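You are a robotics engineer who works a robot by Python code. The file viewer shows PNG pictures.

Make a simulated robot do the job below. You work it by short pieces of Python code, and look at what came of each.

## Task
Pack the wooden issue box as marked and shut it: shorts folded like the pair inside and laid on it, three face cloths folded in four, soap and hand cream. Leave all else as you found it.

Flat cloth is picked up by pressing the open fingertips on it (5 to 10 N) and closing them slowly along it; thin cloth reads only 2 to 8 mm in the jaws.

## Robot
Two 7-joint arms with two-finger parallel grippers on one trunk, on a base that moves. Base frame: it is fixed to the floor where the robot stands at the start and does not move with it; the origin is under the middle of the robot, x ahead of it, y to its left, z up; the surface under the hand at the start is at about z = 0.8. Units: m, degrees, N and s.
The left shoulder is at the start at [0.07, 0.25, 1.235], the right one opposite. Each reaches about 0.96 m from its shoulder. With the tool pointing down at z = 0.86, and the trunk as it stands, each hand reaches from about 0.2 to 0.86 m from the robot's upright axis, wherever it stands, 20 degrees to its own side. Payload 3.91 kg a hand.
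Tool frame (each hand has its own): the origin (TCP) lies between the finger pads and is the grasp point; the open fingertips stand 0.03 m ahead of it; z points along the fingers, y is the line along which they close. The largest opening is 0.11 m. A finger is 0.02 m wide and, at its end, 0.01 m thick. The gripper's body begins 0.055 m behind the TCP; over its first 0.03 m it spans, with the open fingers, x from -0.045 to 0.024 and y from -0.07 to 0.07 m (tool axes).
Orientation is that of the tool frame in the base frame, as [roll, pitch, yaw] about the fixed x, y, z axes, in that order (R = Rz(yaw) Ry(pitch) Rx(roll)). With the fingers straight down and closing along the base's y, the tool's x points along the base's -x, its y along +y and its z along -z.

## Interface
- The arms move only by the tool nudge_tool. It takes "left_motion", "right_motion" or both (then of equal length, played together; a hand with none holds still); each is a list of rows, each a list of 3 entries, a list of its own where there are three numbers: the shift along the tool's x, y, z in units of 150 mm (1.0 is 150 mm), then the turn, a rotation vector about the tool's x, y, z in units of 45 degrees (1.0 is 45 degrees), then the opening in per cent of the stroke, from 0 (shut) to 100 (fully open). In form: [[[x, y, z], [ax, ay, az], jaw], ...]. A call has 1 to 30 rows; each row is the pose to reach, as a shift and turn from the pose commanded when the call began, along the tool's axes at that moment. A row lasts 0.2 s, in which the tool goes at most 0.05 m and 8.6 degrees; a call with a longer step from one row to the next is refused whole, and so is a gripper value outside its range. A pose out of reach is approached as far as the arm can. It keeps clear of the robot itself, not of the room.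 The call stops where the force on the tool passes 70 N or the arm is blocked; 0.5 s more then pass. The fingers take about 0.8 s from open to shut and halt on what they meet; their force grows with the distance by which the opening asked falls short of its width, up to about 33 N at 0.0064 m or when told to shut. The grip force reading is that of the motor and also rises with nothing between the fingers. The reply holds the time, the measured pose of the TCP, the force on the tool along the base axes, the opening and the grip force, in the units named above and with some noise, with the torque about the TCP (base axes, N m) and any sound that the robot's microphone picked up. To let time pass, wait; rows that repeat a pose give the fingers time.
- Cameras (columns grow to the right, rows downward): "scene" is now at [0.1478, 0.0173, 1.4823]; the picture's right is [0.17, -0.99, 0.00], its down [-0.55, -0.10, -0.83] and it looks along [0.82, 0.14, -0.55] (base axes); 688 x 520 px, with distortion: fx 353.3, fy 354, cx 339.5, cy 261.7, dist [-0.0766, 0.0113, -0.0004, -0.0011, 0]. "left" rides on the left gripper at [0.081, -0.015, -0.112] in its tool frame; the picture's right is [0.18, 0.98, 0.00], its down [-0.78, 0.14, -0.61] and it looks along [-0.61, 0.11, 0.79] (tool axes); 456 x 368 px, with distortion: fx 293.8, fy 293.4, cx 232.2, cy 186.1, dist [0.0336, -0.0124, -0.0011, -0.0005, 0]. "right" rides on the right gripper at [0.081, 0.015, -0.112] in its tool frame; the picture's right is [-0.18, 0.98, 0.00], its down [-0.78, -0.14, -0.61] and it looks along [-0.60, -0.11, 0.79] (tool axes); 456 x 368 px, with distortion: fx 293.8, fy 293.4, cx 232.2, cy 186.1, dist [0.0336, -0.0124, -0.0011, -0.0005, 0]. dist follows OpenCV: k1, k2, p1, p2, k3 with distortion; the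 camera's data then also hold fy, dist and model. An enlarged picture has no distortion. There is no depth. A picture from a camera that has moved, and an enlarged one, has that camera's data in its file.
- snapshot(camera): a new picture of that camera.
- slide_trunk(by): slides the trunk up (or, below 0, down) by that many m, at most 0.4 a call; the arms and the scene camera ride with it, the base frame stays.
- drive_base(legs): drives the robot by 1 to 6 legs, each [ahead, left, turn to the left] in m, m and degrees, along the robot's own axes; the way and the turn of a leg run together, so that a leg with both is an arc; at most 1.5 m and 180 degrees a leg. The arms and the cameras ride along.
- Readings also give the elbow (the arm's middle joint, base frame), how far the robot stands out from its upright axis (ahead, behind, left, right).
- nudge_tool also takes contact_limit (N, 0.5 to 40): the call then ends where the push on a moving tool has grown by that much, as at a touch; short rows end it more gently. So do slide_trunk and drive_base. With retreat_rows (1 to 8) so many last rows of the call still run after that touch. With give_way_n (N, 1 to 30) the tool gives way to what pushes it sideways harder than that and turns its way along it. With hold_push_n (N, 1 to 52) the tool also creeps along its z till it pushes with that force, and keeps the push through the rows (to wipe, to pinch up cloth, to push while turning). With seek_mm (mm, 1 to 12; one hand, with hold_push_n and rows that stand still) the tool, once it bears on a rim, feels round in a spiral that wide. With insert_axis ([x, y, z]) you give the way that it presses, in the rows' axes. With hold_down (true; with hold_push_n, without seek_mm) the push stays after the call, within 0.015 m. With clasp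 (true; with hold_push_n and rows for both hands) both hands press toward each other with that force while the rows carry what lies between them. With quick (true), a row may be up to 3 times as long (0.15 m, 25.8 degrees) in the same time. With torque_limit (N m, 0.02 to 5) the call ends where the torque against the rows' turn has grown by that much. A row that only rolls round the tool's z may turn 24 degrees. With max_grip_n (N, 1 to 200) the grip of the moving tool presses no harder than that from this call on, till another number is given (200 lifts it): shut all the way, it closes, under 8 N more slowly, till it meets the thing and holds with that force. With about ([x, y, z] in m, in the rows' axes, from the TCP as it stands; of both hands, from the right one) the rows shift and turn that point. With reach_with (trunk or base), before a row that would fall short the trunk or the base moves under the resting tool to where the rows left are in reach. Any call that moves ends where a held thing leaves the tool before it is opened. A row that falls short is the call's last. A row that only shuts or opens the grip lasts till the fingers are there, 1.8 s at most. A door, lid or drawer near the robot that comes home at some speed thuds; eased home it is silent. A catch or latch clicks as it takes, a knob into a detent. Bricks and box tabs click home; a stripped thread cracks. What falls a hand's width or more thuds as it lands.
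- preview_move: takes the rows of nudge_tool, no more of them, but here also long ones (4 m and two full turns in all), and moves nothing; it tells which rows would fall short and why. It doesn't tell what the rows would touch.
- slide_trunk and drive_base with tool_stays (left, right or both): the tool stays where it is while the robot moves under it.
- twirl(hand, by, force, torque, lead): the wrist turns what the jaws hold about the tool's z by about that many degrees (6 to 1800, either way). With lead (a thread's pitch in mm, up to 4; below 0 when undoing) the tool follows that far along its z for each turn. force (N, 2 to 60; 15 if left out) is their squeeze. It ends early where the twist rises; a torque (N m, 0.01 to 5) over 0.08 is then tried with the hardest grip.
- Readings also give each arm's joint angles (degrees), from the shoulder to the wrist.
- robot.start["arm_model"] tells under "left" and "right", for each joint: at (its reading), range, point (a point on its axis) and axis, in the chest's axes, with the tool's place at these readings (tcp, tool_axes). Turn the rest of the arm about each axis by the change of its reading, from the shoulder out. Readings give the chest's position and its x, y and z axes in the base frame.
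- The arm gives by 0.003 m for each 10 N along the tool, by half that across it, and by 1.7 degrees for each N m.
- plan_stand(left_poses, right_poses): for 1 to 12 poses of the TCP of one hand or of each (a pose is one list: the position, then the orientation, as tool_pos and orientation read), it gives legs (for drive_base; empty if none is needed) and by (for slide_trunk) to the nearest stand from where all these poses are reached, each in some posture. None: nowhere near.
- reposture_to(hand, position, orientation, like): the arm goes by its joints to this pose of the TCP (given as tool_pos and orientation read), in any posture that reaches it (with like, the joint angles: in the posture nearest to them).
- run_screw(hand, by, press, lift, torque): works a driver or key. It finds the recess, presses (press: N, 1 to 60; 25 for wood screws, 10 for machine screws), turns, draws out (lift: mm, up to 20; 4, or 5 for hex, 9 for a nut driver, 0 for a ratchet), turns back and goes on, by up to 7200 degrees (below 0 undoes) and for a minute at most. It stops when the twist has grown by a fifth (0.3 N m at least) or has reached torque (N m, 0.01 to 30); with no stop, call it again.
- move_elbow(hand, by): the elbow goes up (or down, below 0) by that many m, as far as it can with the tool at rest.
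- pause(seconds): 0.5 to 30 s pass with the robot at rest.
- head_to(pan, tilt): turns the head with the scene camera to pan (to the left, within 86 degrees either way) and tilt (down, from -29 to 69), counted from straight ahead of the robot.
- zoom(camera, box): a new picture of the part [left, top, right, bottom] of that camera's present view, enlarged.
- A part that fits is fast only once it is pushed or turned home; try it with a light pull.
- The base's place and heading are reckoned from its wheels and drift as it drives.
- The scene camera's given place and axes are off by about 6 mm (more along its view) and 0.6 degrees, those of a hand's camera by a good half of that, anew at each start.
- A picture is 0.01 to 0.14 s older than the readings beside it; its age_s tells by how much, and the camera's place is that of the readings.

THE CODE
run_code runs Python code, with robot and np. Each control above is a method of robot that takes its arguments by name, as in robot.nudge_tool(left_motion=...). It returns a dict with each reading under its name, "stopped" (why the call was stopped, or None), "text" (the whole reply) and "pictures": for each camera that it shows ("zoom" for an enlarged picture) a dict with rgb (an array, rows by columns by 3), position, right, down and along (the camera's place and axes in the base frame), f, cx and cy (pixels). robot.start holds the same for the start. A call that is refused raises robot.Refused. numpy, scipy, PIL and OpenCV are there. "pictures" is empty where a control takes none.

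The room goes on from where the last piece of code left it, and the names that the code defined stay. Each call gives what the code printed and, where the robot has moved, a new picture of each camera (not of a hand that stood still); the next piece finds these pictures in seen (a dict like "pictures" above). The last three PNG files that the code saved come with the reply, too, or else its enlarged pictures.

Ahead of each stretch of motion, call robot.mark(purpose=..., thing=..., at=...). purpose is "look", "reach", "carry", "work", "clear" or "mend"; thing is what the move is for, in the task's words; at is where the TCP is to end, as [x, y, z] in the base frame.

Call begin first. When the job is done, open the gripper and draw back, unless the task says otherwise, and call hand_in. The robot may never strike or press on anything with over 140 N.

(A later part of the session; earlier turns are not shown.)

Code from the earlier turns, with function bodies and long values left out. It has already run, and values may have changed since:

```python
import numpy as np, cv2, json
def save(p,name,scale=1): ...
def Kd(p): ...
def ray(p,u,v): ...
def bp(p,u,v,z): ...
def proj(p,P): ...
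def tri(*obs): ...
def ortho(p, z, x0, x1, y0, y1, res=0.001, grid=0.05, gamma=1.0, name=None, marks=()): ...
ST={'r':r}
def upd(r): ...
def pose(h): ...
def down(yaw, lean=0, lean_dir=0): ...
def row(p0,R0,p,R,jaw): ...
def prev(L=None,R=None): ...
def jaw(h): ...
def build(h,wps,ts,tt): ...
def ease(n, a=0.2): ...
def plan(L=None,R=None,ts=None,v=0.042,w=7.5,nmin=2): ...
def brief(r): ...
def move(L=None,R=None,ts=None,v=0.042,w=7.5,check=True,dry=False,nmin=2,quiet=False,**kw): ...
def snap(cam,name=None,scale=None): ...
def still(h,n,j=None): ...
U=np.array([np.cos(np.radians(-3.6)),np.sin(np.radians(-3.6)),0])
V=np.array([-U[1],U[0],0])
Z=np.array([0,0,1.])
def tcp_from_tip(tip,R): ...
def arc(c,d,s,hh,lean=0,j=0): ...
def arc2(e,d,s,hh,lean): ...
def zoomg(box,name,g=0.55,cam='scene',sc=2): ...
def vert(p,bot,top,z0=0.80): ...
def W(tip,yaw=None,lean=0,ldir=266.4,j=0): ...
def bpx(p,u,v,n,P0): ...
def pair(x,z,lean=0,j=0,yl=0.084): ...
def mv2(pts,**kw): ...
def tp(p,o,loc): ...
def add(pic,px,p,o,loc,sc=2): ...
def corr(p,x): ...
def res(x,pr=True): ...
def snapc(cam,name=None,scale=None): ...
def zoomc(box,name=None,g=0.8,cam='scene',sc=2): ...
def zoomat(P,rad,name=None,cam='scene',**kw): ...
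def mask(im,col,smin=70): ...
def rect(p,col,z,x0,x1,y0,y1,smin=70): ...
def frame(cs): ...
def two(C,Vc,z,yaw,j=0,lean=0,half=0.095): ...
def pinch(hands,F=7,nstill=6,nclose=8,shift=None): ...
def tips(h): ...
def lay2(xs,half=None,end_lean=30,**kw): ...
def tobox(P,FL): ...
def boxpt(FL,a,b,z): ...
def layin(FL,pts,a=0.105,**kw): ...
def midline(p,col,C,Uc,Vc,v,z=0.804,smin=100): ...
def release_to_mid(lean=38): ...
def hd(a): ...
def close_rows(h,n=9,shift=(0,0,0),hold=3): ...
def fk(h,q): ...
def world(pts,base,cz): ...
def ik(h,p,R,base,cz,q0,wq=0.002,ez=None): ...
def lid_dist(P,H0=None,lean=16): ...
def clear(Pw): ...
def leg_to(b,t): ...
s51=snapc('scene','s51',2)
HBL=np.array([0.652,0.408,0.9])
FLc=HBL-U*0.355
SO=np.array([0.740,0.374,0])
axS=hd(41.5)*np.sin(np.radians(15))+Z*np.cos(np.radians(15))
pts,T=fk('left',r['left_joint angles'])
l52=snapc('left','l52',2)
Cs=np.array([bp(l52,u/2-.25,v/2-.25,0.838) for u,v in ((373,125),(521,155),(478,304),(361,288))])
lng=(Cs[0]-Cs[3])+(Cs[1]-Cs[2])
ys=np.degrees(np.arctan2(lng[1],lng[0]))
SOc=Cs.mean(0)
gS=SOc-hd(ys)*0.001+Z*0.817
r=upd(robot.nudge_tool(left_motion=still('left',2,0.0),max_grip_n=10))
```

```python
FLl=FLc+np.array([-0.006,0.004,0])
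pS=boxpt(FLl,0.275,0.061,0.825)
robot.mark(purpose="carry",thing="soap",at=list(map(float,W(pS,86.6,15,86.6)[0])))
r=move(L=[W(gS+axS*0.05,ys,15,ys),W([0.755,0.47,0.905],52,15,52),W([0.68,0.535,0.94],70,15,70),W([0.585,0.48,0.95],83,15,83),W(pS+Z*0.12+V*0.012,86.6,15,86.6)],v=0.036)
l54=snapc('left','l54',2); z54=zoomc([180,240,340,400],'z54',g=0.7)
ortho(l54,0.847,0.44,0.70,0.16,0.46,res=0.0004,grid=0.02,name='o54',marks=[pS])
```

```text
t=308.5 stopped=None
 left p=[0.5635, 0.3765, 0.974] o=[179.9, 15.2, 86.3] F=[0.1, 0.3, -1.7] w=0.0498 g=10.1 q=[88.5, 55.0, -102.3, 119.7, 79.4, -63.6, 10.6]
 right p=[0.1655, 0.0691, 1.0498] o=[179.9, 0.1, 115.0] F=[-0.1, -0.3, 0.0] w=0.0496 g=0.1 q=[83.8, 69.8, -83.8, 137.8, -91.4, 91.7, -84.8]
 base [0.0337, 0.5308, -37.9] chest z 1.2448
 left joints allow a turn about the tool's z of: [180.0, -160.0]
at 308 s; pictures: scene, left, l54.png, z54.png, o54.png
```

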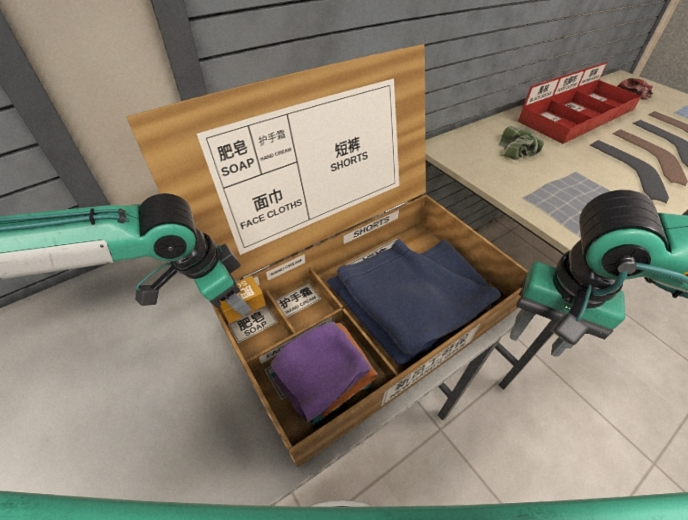

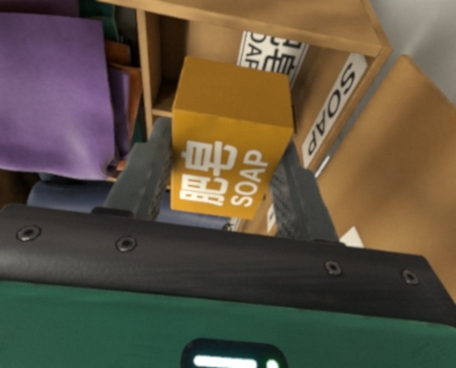

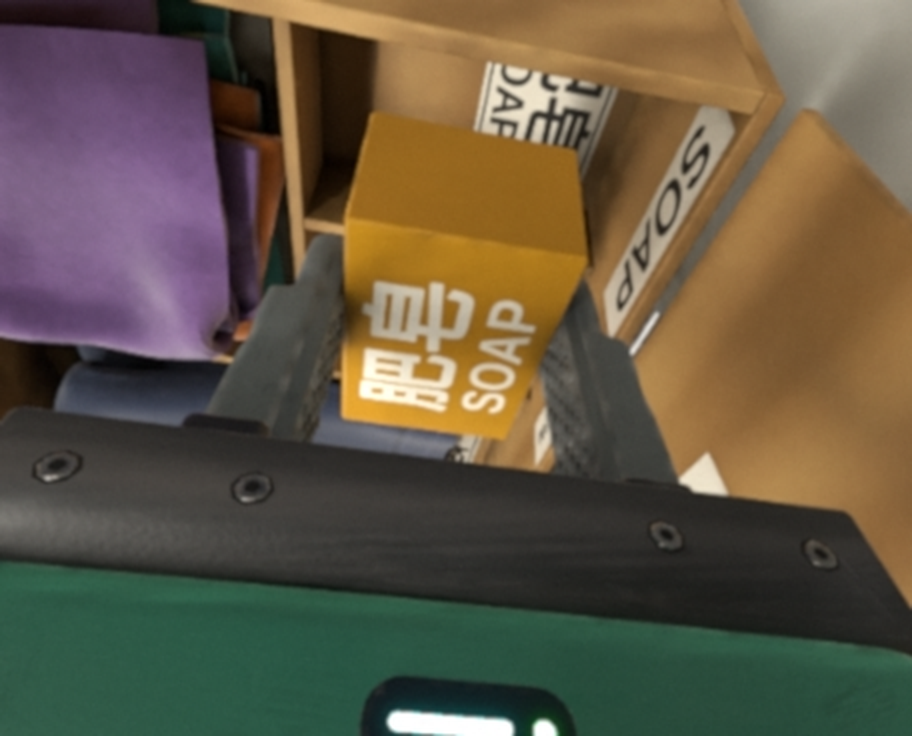

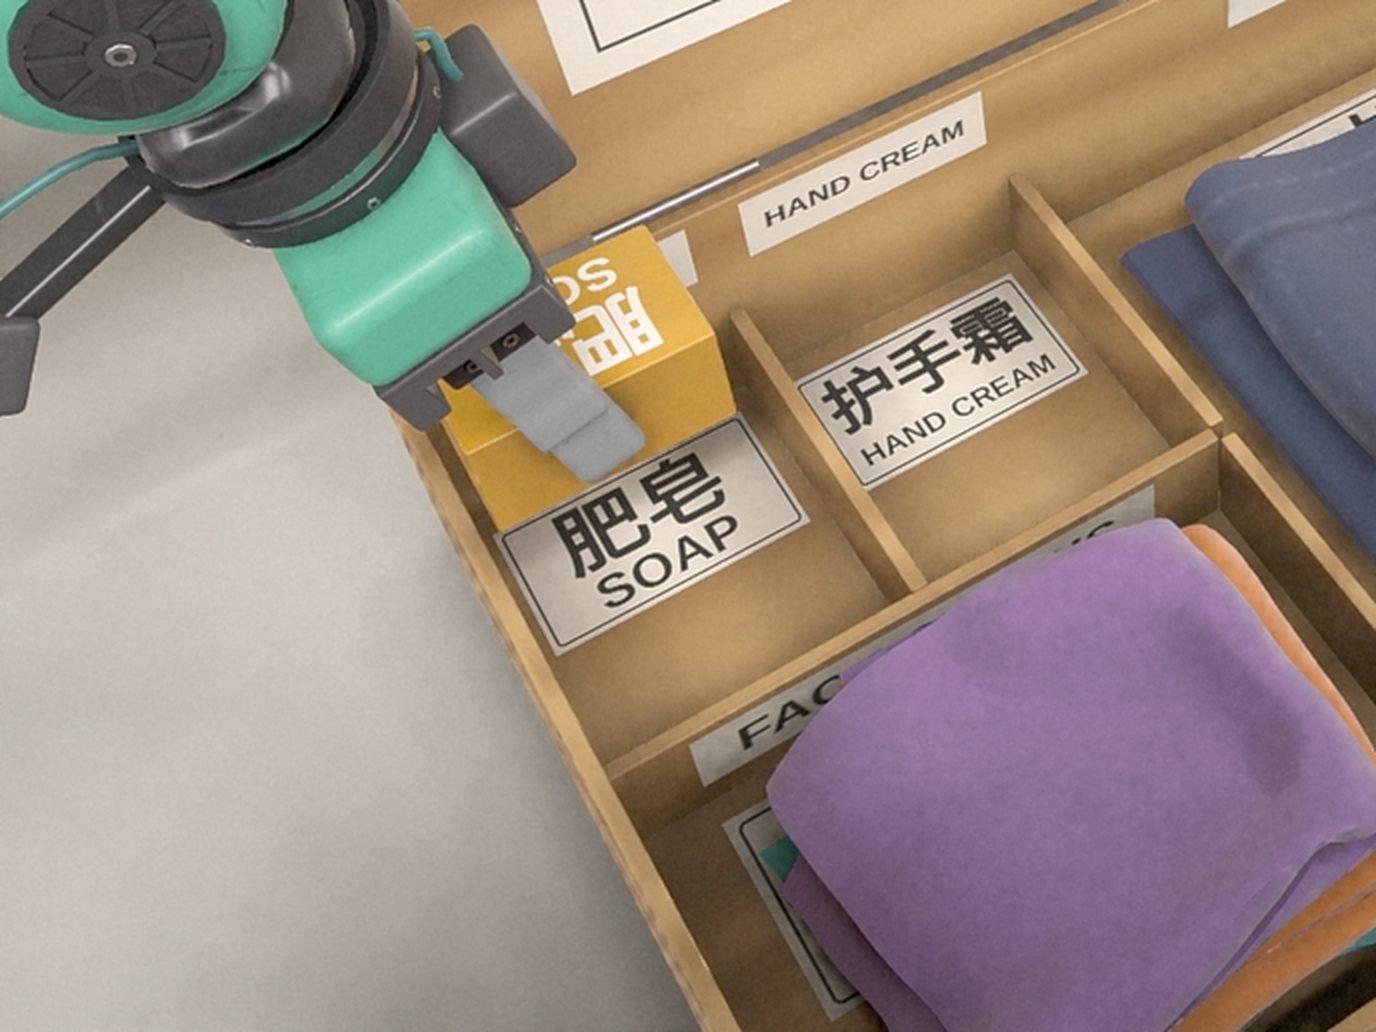

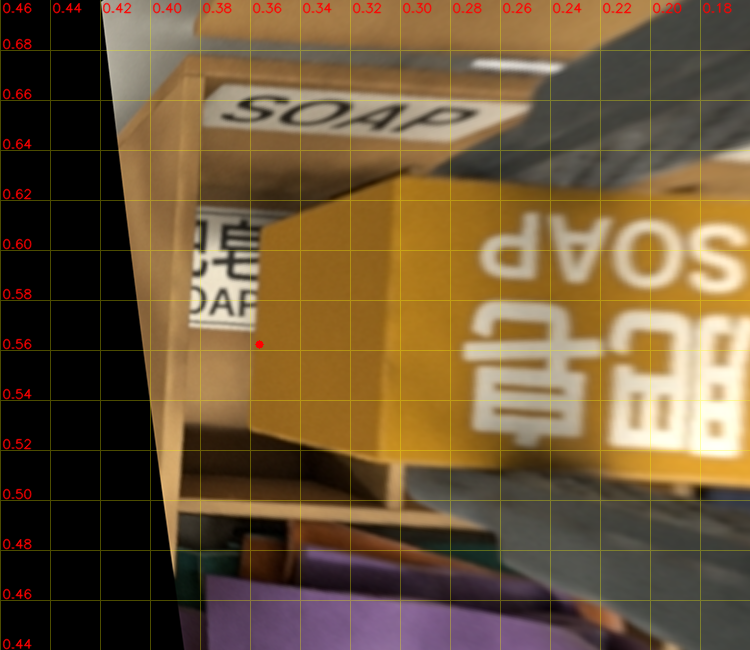

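```python
pS=np.array([0.564,0.357,0.0])
r=move(L=[W(pS+Z*0.90+V*0.002,86.6,15,86.6),W(pS+Z*0.836,86.6,15,86.6)],v=0.022,quiet=True)
r=move(L=[W(pS+Z*0.818,86.6,15,86.6)],v=0.004,contact_limit=3,check=False)
z55=zoomc([180,240,340,400],'z55',g=0.7); snapc('left','l55',2)
```

```text
t=311.9 stopped=stopped in row 6 (left hand): the force on the tool changed by as much as was asked; the commanded pose now lies on the row's line, as far along as the tool got
 left p=[0.5644, 0.3641, 0.8517] o=[180.0, 15.1, 86.7] F=[-0.3, 0.0, -1.1] w=0.0498 g=10.1 q=[77.8, 49.2, -107.9, 110.9, 68.0, -53.1, 12.8]
 right p=[0.1655, 0.0689, 1.0496] o=[179.9, 0.0, 115.0] F=[-0.1, -0.1, 0.1] w=0.0496 g=0.1 q=[83.7, 69.7, -83.8, 137.8, -91.5, 91.6, -84.8]
 base [0.0337, 0.5308, -37.9] chest z 1.245
 left joints allow a turn about the tool's z of: [190.0, -170.0] | stopped in row 6 (left hand): the force on the tool changed by as much as was asked; the commanded pose now lies on the row's line, as far along as the tool got
at 312 s; pictures: scene, left, z55.png, l55.png
```

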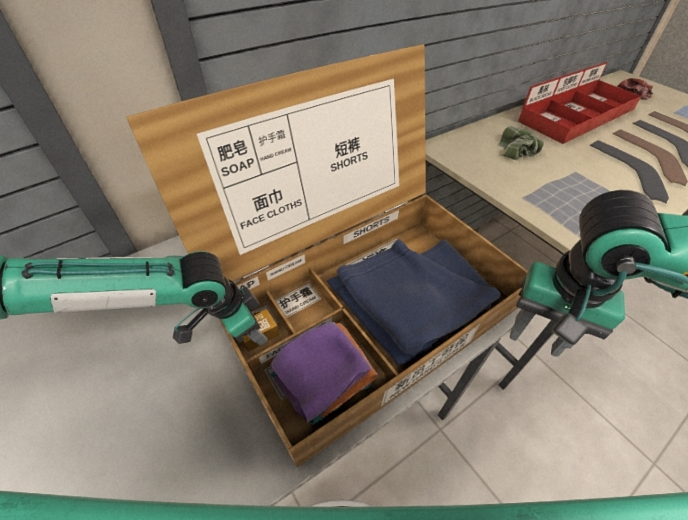

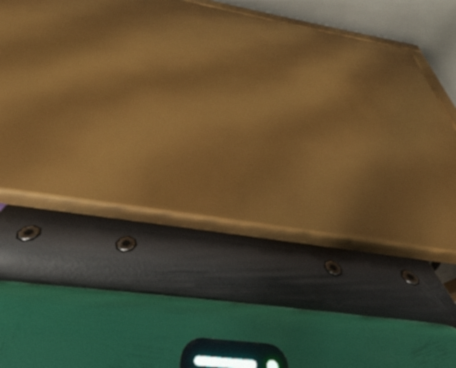

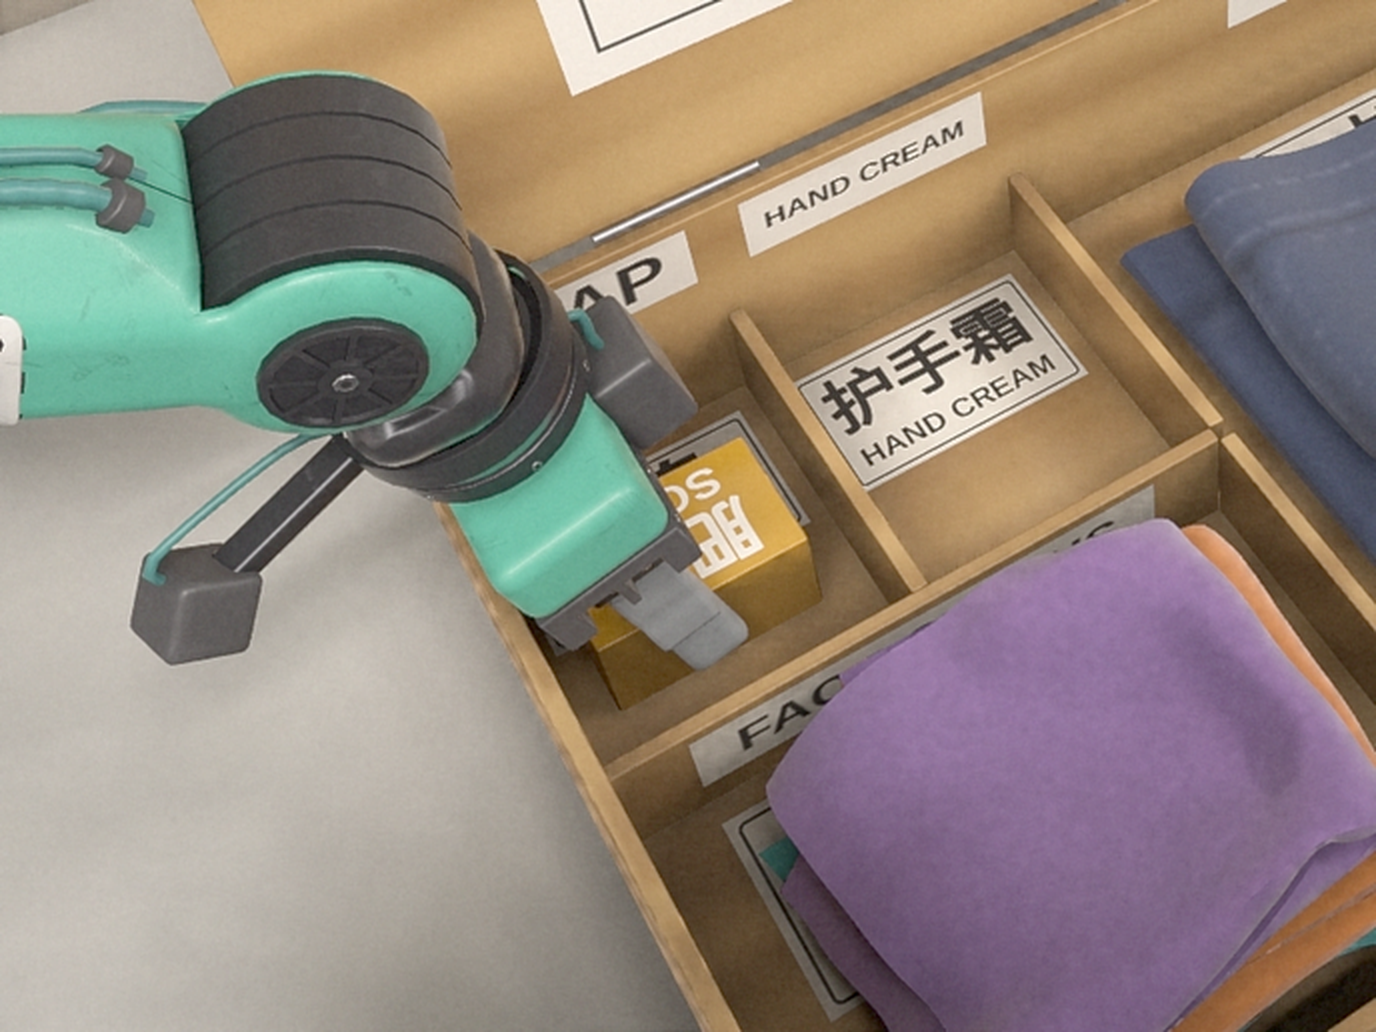

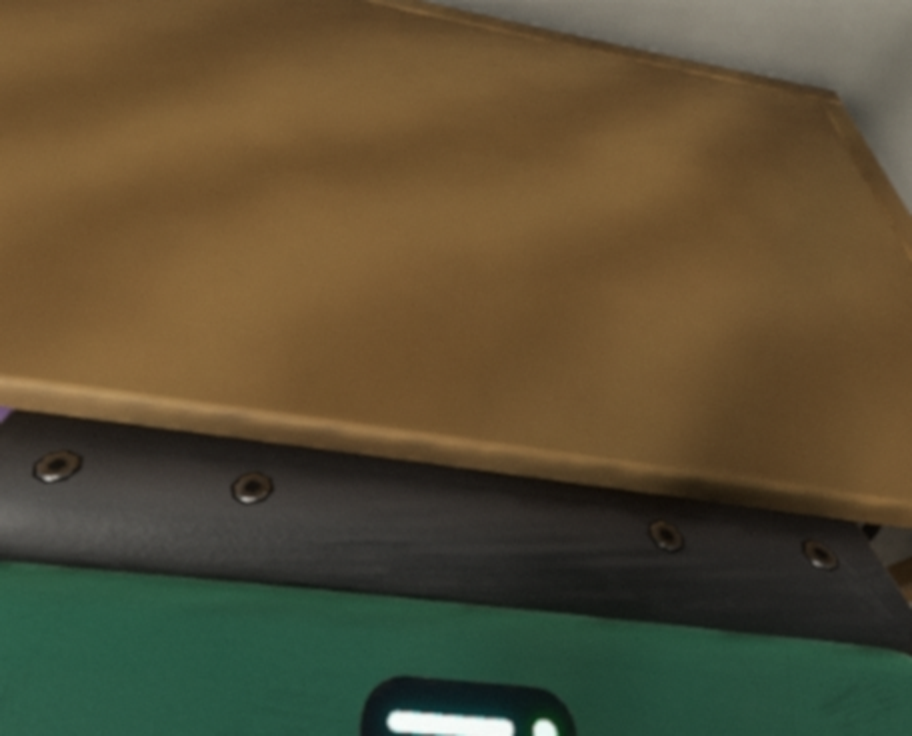

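```python
robot.mark(purpose="clear",thing="soap",at=[0.564,0.38,0.95])
t=tips('left'); axL=V*np.sin(np.radians(15))+Z*np.cos(np.radians(15))
r=upd(robot.nudge_tool(left_motion=still('left',1,0.068))); ST['jaw_left']=0.068
robot.mark(purpose="reach",thing="hand cream",at=[0.865,0.337,0.853])
CRc=np.array([0.865,0.3286,0]); gC=CRc+Z*0.824
r=move(L=[W(t+Z*0.045,86.6,15,86.6,0.068),W(t+Z*0.11+V*0.025,86.6,15,86.6,0.07),W([0.595,0.49,0.95],86.6,15,86.6,0.075),W([0.70,0.54,0.94],86.4,15,86.4,0.085),W([0.83,0.46,0.92],86,15,86,0.09),W(gC+axL*0.085,86,15,86,0.092)],v=0.04)
pts,T=fk('left',r['left_joint angles']); print(r['left_elbow'],clear(world(pts,r['robot x, y, heading'],r['chest position'][2])[0]))
l56=snapc('left','l56',2); z56=zoomc([180,240,340,400],'z56',g=0.7)
```

```text
t=316.8 stopped=None
 left p=[0.8669, 0.3569, 0.9347] o=[-179.9, 14.7, 85.8] F=[-0.2, 0.3, -0.1] w=0.0902 g=0.1 q=[84.4, 40.5, -100.1, 56.7, 104.5, -65.1, -43.9]
 right p=[0.1655, 0.0691, 1.0498] o=[179.9, 0.1, 115.0] F=[0.3, 0.2, -0.1] w=0.0496 g=0.1 q=[84.0, 69.8, -83.6, 138.0, -91.1, 91.8, -84.8]
 base [0.0337, 0.5308, -37.9] chest z 1.243
 left joints allow a turn about the tool's z of: [120.0, -220.0]
[0.639, 0.6859, 1.2091] (np.float64(0.105839688589041), np.float64(0.1362131516865844))
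at 317 s; pictures: scene, left, l56.png, z56.png
```

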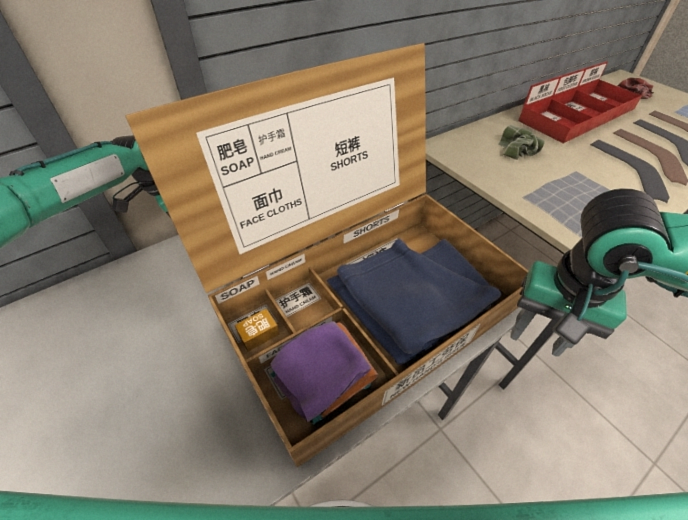

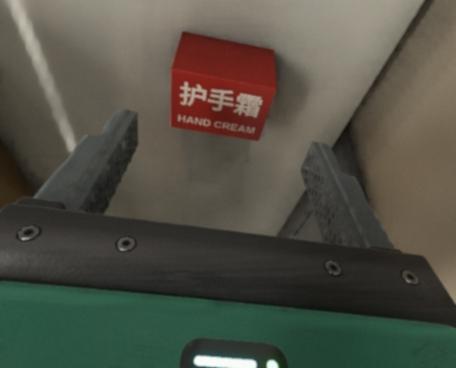

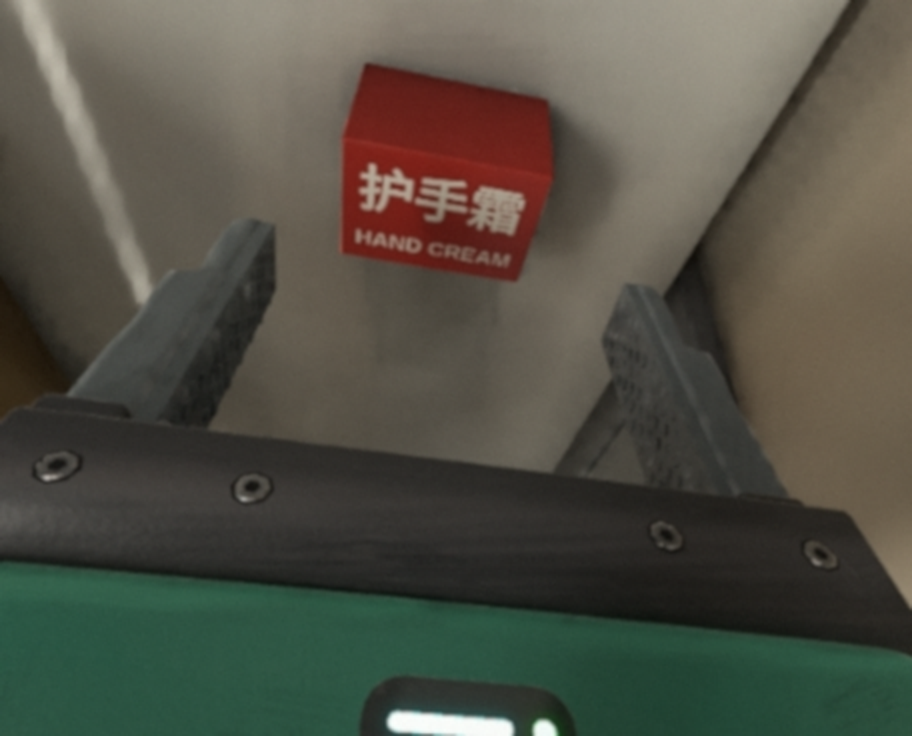

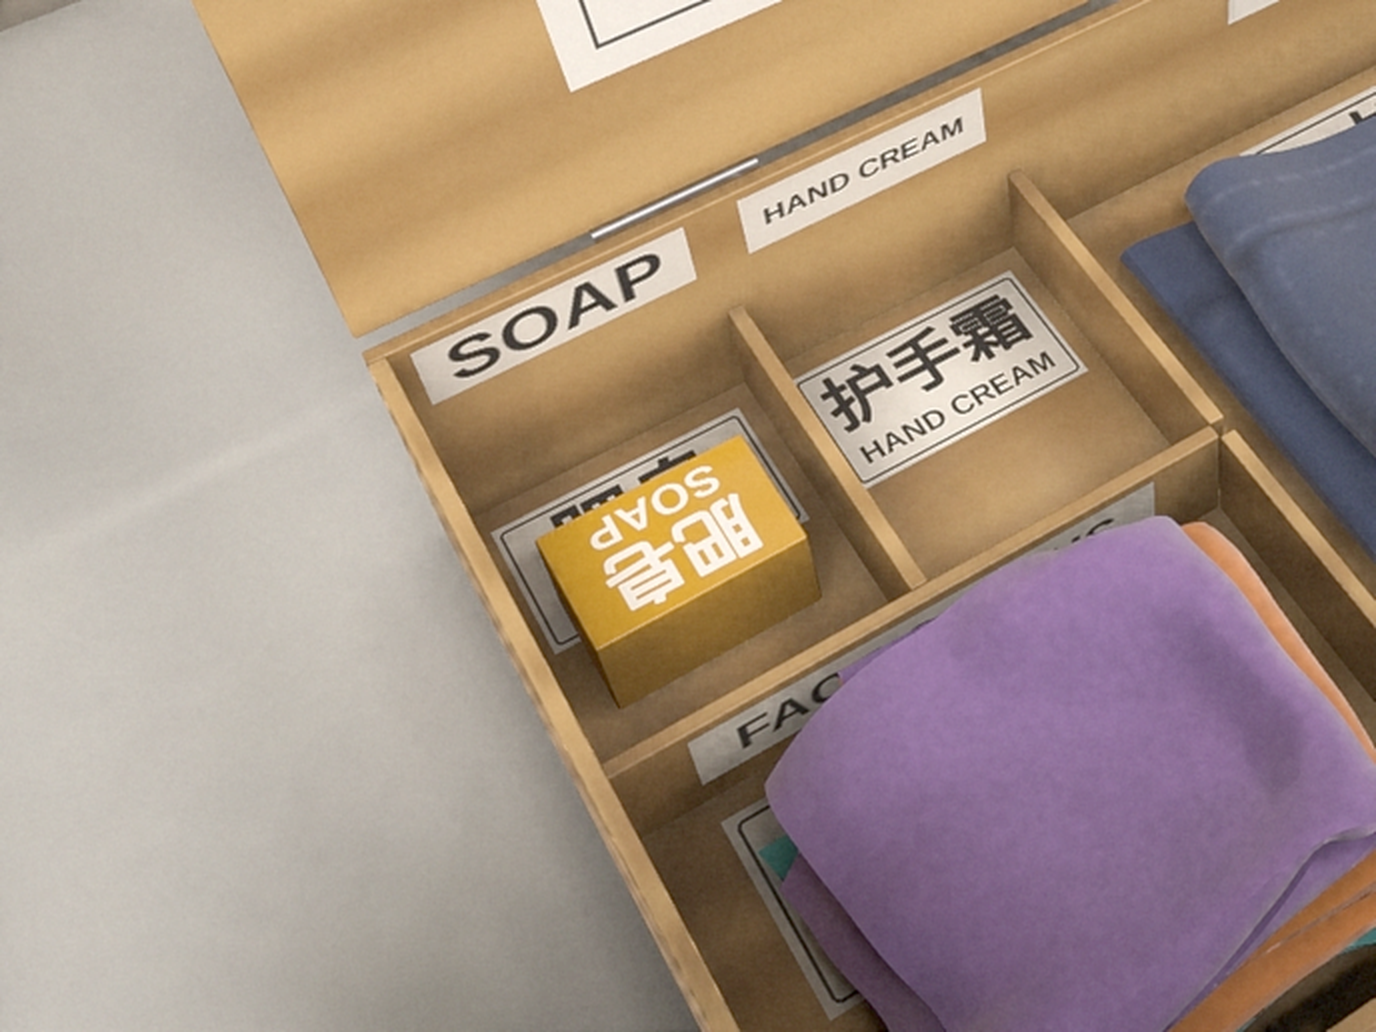

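```python
Cc=np.array([bp(l56,u/2-.25,v/2-.25,0.849) for u,v in ((343,137),(553,177),(517,280),(342,253))]); print(Cc,Cc.mean(0))
lng=(Cc[1]-Cc[0])+(Cc[2]-Cc[3]); yc=np.degrees(np.arctan2(lng[1],lng[0]))+90; print(yc,np.linalg.norm(lng)/2)
gC=Cc.mean(0); gC[2]=0.824; gC=gC-hd(yc)*0.002
r=move(L=[W(gC+axL*0.045,yc,15,yc,0.09),W(gC,yc,15,yc,0.09)],v=0.02,quiet=True)
r=upd(robot.nudge_tool(left_motion=still('left',2,0.0),max_grip_n=9)); ST['jaw_left']=0.0; brief(r)
assert 0.06<r['left_grip_width']<0.075
pC=np.array([0.560,0.2425,0.0])
robot.mark(purpose="carry",thing="hand cream",at=[0.56,0.25,0.859])
r=move(L=[W(gC+axL*0.05,yc,15,yc),W([0.82,0.45,0.915],86.4,15,86.4),W([0.69,0.535,0.945],86.6,15,86.6),W([0.58,0.47,0.96],86.6,15,86.6),W([0.56,0.32,0.955],86.6,15,86.6),W(pC+Z*0.92+V*0.004,86.6,15,86.6)],v=0.038)
l57=snapc('left','l57',2); z57=zoomc([200,220,360,380],'z57',g=0.7)
ortho(l57,0.847,0.44,0.70,0.08,0.38,res=0.0004,grid=0.02,name='o57',marks=[pC])
```

```text
[[0.8283 0.3558 0.849 ]
 [0.8977 0.3506 0.849 ]
 [0.894  0.3028 0.849 ]
 [0.8248 0.3069 0.849 ]] [0.8612 0.329  0.849 ]
86.12603658233441 0.06948393636598507
t=320.5 stopped=None
 left p=[0.8621, 0.3348, 0.8528] o=[179.8, 15.0, 86.1] F=[0.1, 0.4, 0.7] w=0.0686 g=6.4 q=[76.7, 34.2, -99.3, 47.9, 104.5, -59.1, -47.1]
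 right p=[0.1655, 0.0689, 1.0497] o=[179.9, 0.0, 115.0] F=[0.1, -0.1, -0.2] w=0.0496 g=0.1 q=[83.7, 69.8, -83.8, 137.9, -91.5, 91.6, -84.8]
 base [0.0337, 0.5307, -37.9] chest z 1.2451
 left joints allow a turn about the tool's z of: [120.0, -220.0]
t=325.5 stopped=None
 left p=[0.5603, 0.255, 0.9494] o=[-179.8, 15.2, 86.5] F=[0.2, 0.3, -1.3] w=0.0686 g=6.4 q=[86.7, 36.6, -102.6, 103.5, 80.3, -61.6, 13.4]
 right p=[0.1652, 0.0688, 1.0496] o=[179.9, 0.1, 115.0] F=[-0.1, 0.3, -0.2] w=0.0496 g=0.0 q=[83.6, 69.8, -84.0, 137.9, -91.8, 91.5, -84.8]
 base [0.0337, 0.5308, -37.9] chest z 1.2466
 left joints allow a turn about the tool's z of: [180.0, -160.0]
at 326 s; pictures: scene, left, l57.png, z57.png, o57.png
```

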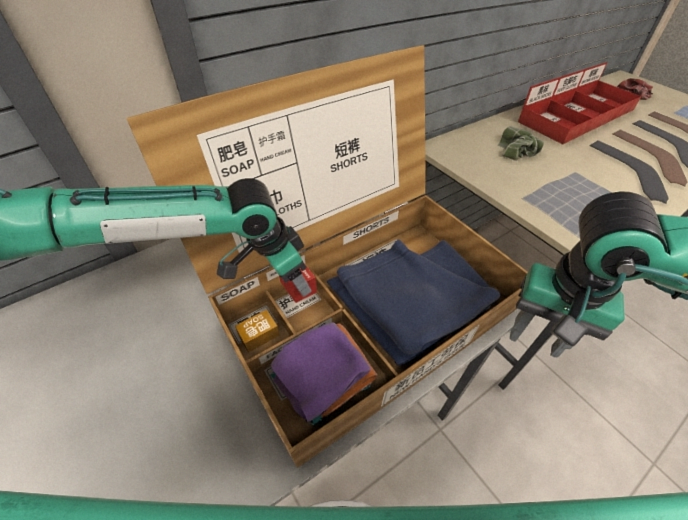

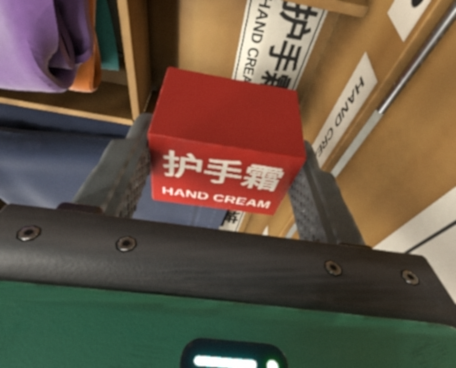

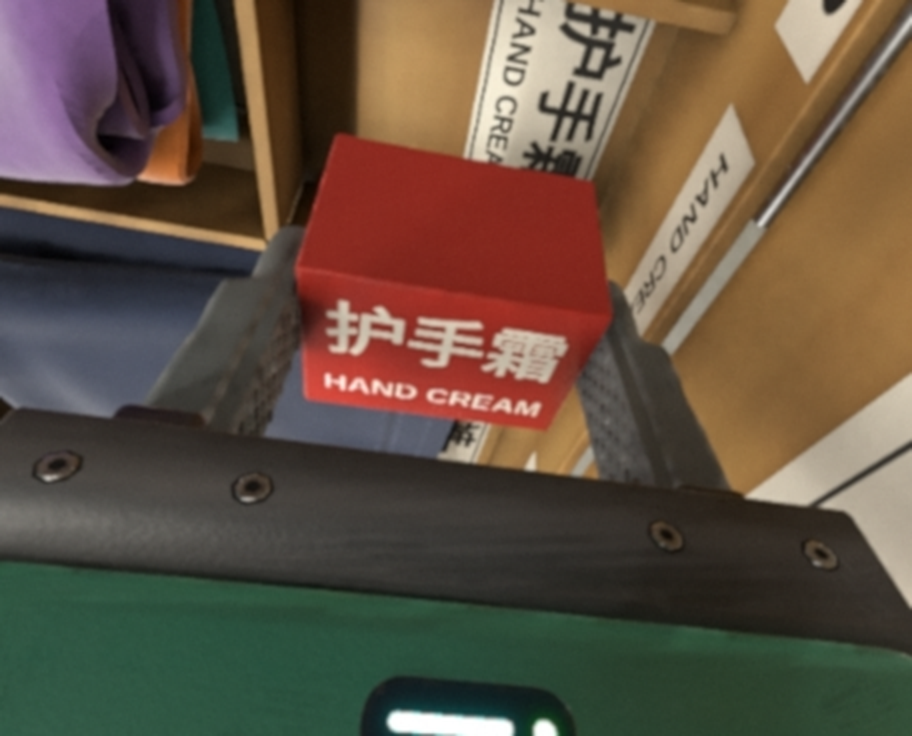

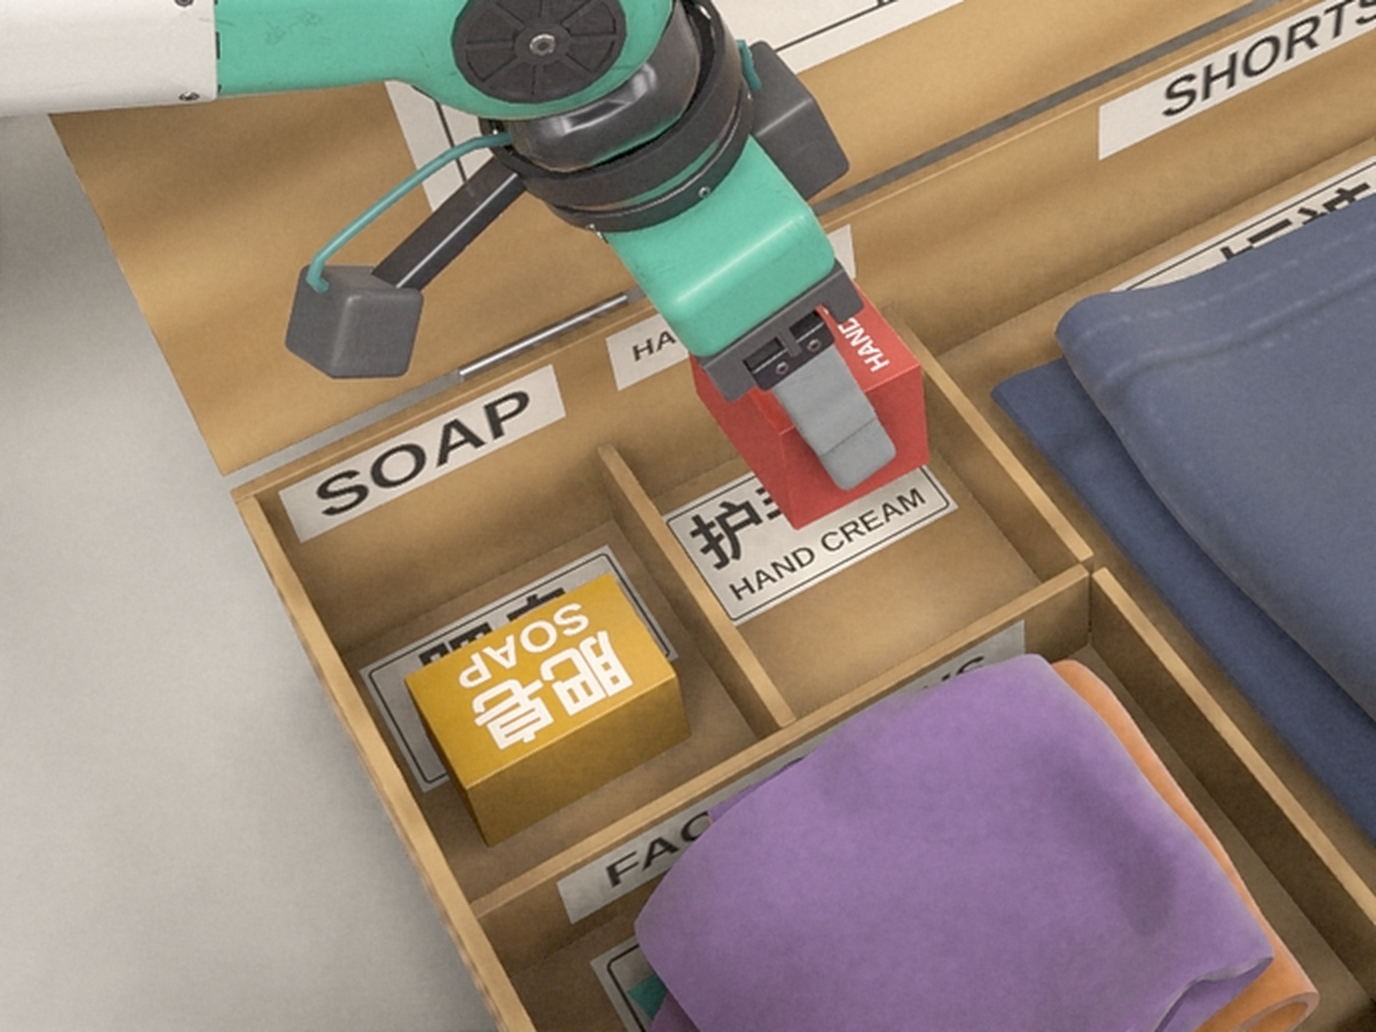

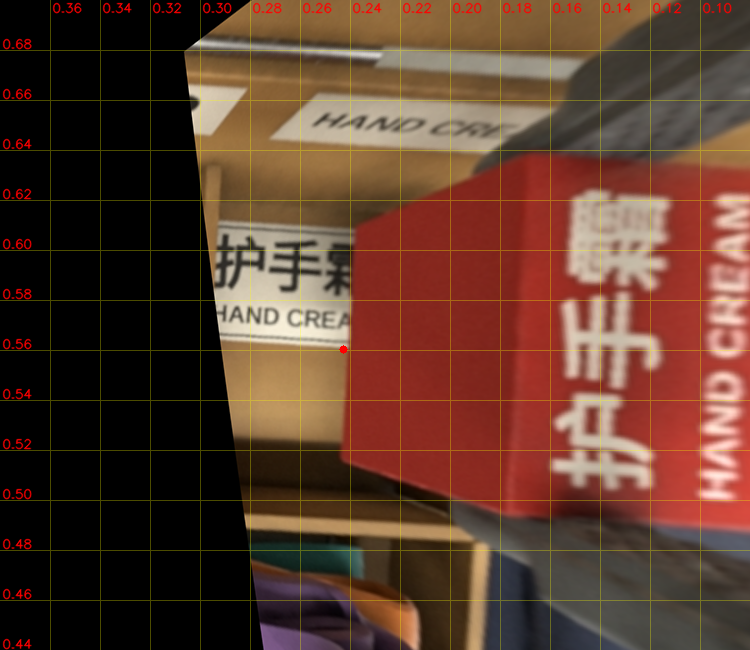

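```python
zoomc([0,0,150,120],'zl57',cam='left',g=0.7,sc=2.4)
pC=np.array([0.558,0.241,0.0])
r=move(L=[W(pC+Z*0.842,86.6,15,86.6)],v=0.022,quiet=True)
r=move(L=[W(pC+Z*0.824,86.6,15,86.6)],v=0.004,contact_limit=3,check=False)
t=tips('left'); assert t[2]<0.834
robot.mark(purpose="clear",thing="hand cream",at=[0.55,0.37,1.02])
r=upd(robot.nudge_tool(left_motion=still('left',1,0.083))); ST['jaw_left']=0.083
r=move(L=[W(t+Z*0.05,86.6,15,86.6,0.083),W(t+Z*0.11+V*0.03,86.6,15,86.6,0.08),W([0.545,0.36,0.985],86.6,15,86.6,0.07)],v=0.035)
l58=snapc('left','l58',2); z58=zoomc([195,230,400,470],'z58',g=0.7)
```

```text
t=328.7 stopped=stopped in row 6 (left hand): the force on the tool changed by as much as was asked; the commanded pose now lies on the row's line, as far along as the tool got
 left p=[0.5589, 0.2486, 0.8583] o=[-179.9, 15.0, 86.9] F=[-0.1, 0.0, -1.1] w=0.0686 g=6.3 q=[79.0, 33.3, -105.5, 97.3, 73.6, -55.3, 13.9]
 right p=[0.1656, 0.0687, 1.0496] o=[179.9, 0.0, 115.0] F=[0.0, -0.2, -0.2] w=0.0496 g=0.1 q=[83.7, 69.8, -83.8, 137.8, -91.5, 91.6, -84.8]
 base [0.0337, 0.5307, -37.9] chest z 1.245
 left joints allow a turn about the tool's z of: [190.0, -210.0] | stopped in row 6 (left hand): the force on the tool changed by as much as was asked; the commanded pose now lies on the row's line, as far along as the tool got
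t=331.6 stopped=None
 left p=[0.5451, 0.3685, 1.0137] o=[179.9, 15.2, 86.5] F=[0.1, 0.3, -0.4] w=0.0706 g=0.0 q=[93.3, 53.8, -101.4, 122.5, 83.0, -66.8, 14.1]
 right p=[0.1656, 0.0689, 1.0499] o=[179.9, 0.0, 115.0] F=[0.5, -0.4, -0.2] w=0.0496 g=0.1 q=[83.9, 69.7, -83.7, 137.8, -91.1, 91.8, -84.8]
 base [0.0337, 0.5307, -37.9] chest z 1.2432
 left joints allow a turn about the tool's z of: [180.0, -160.0]
at 332 s; pictures: scene, left, zl57.png, l58.png, z58.png
```

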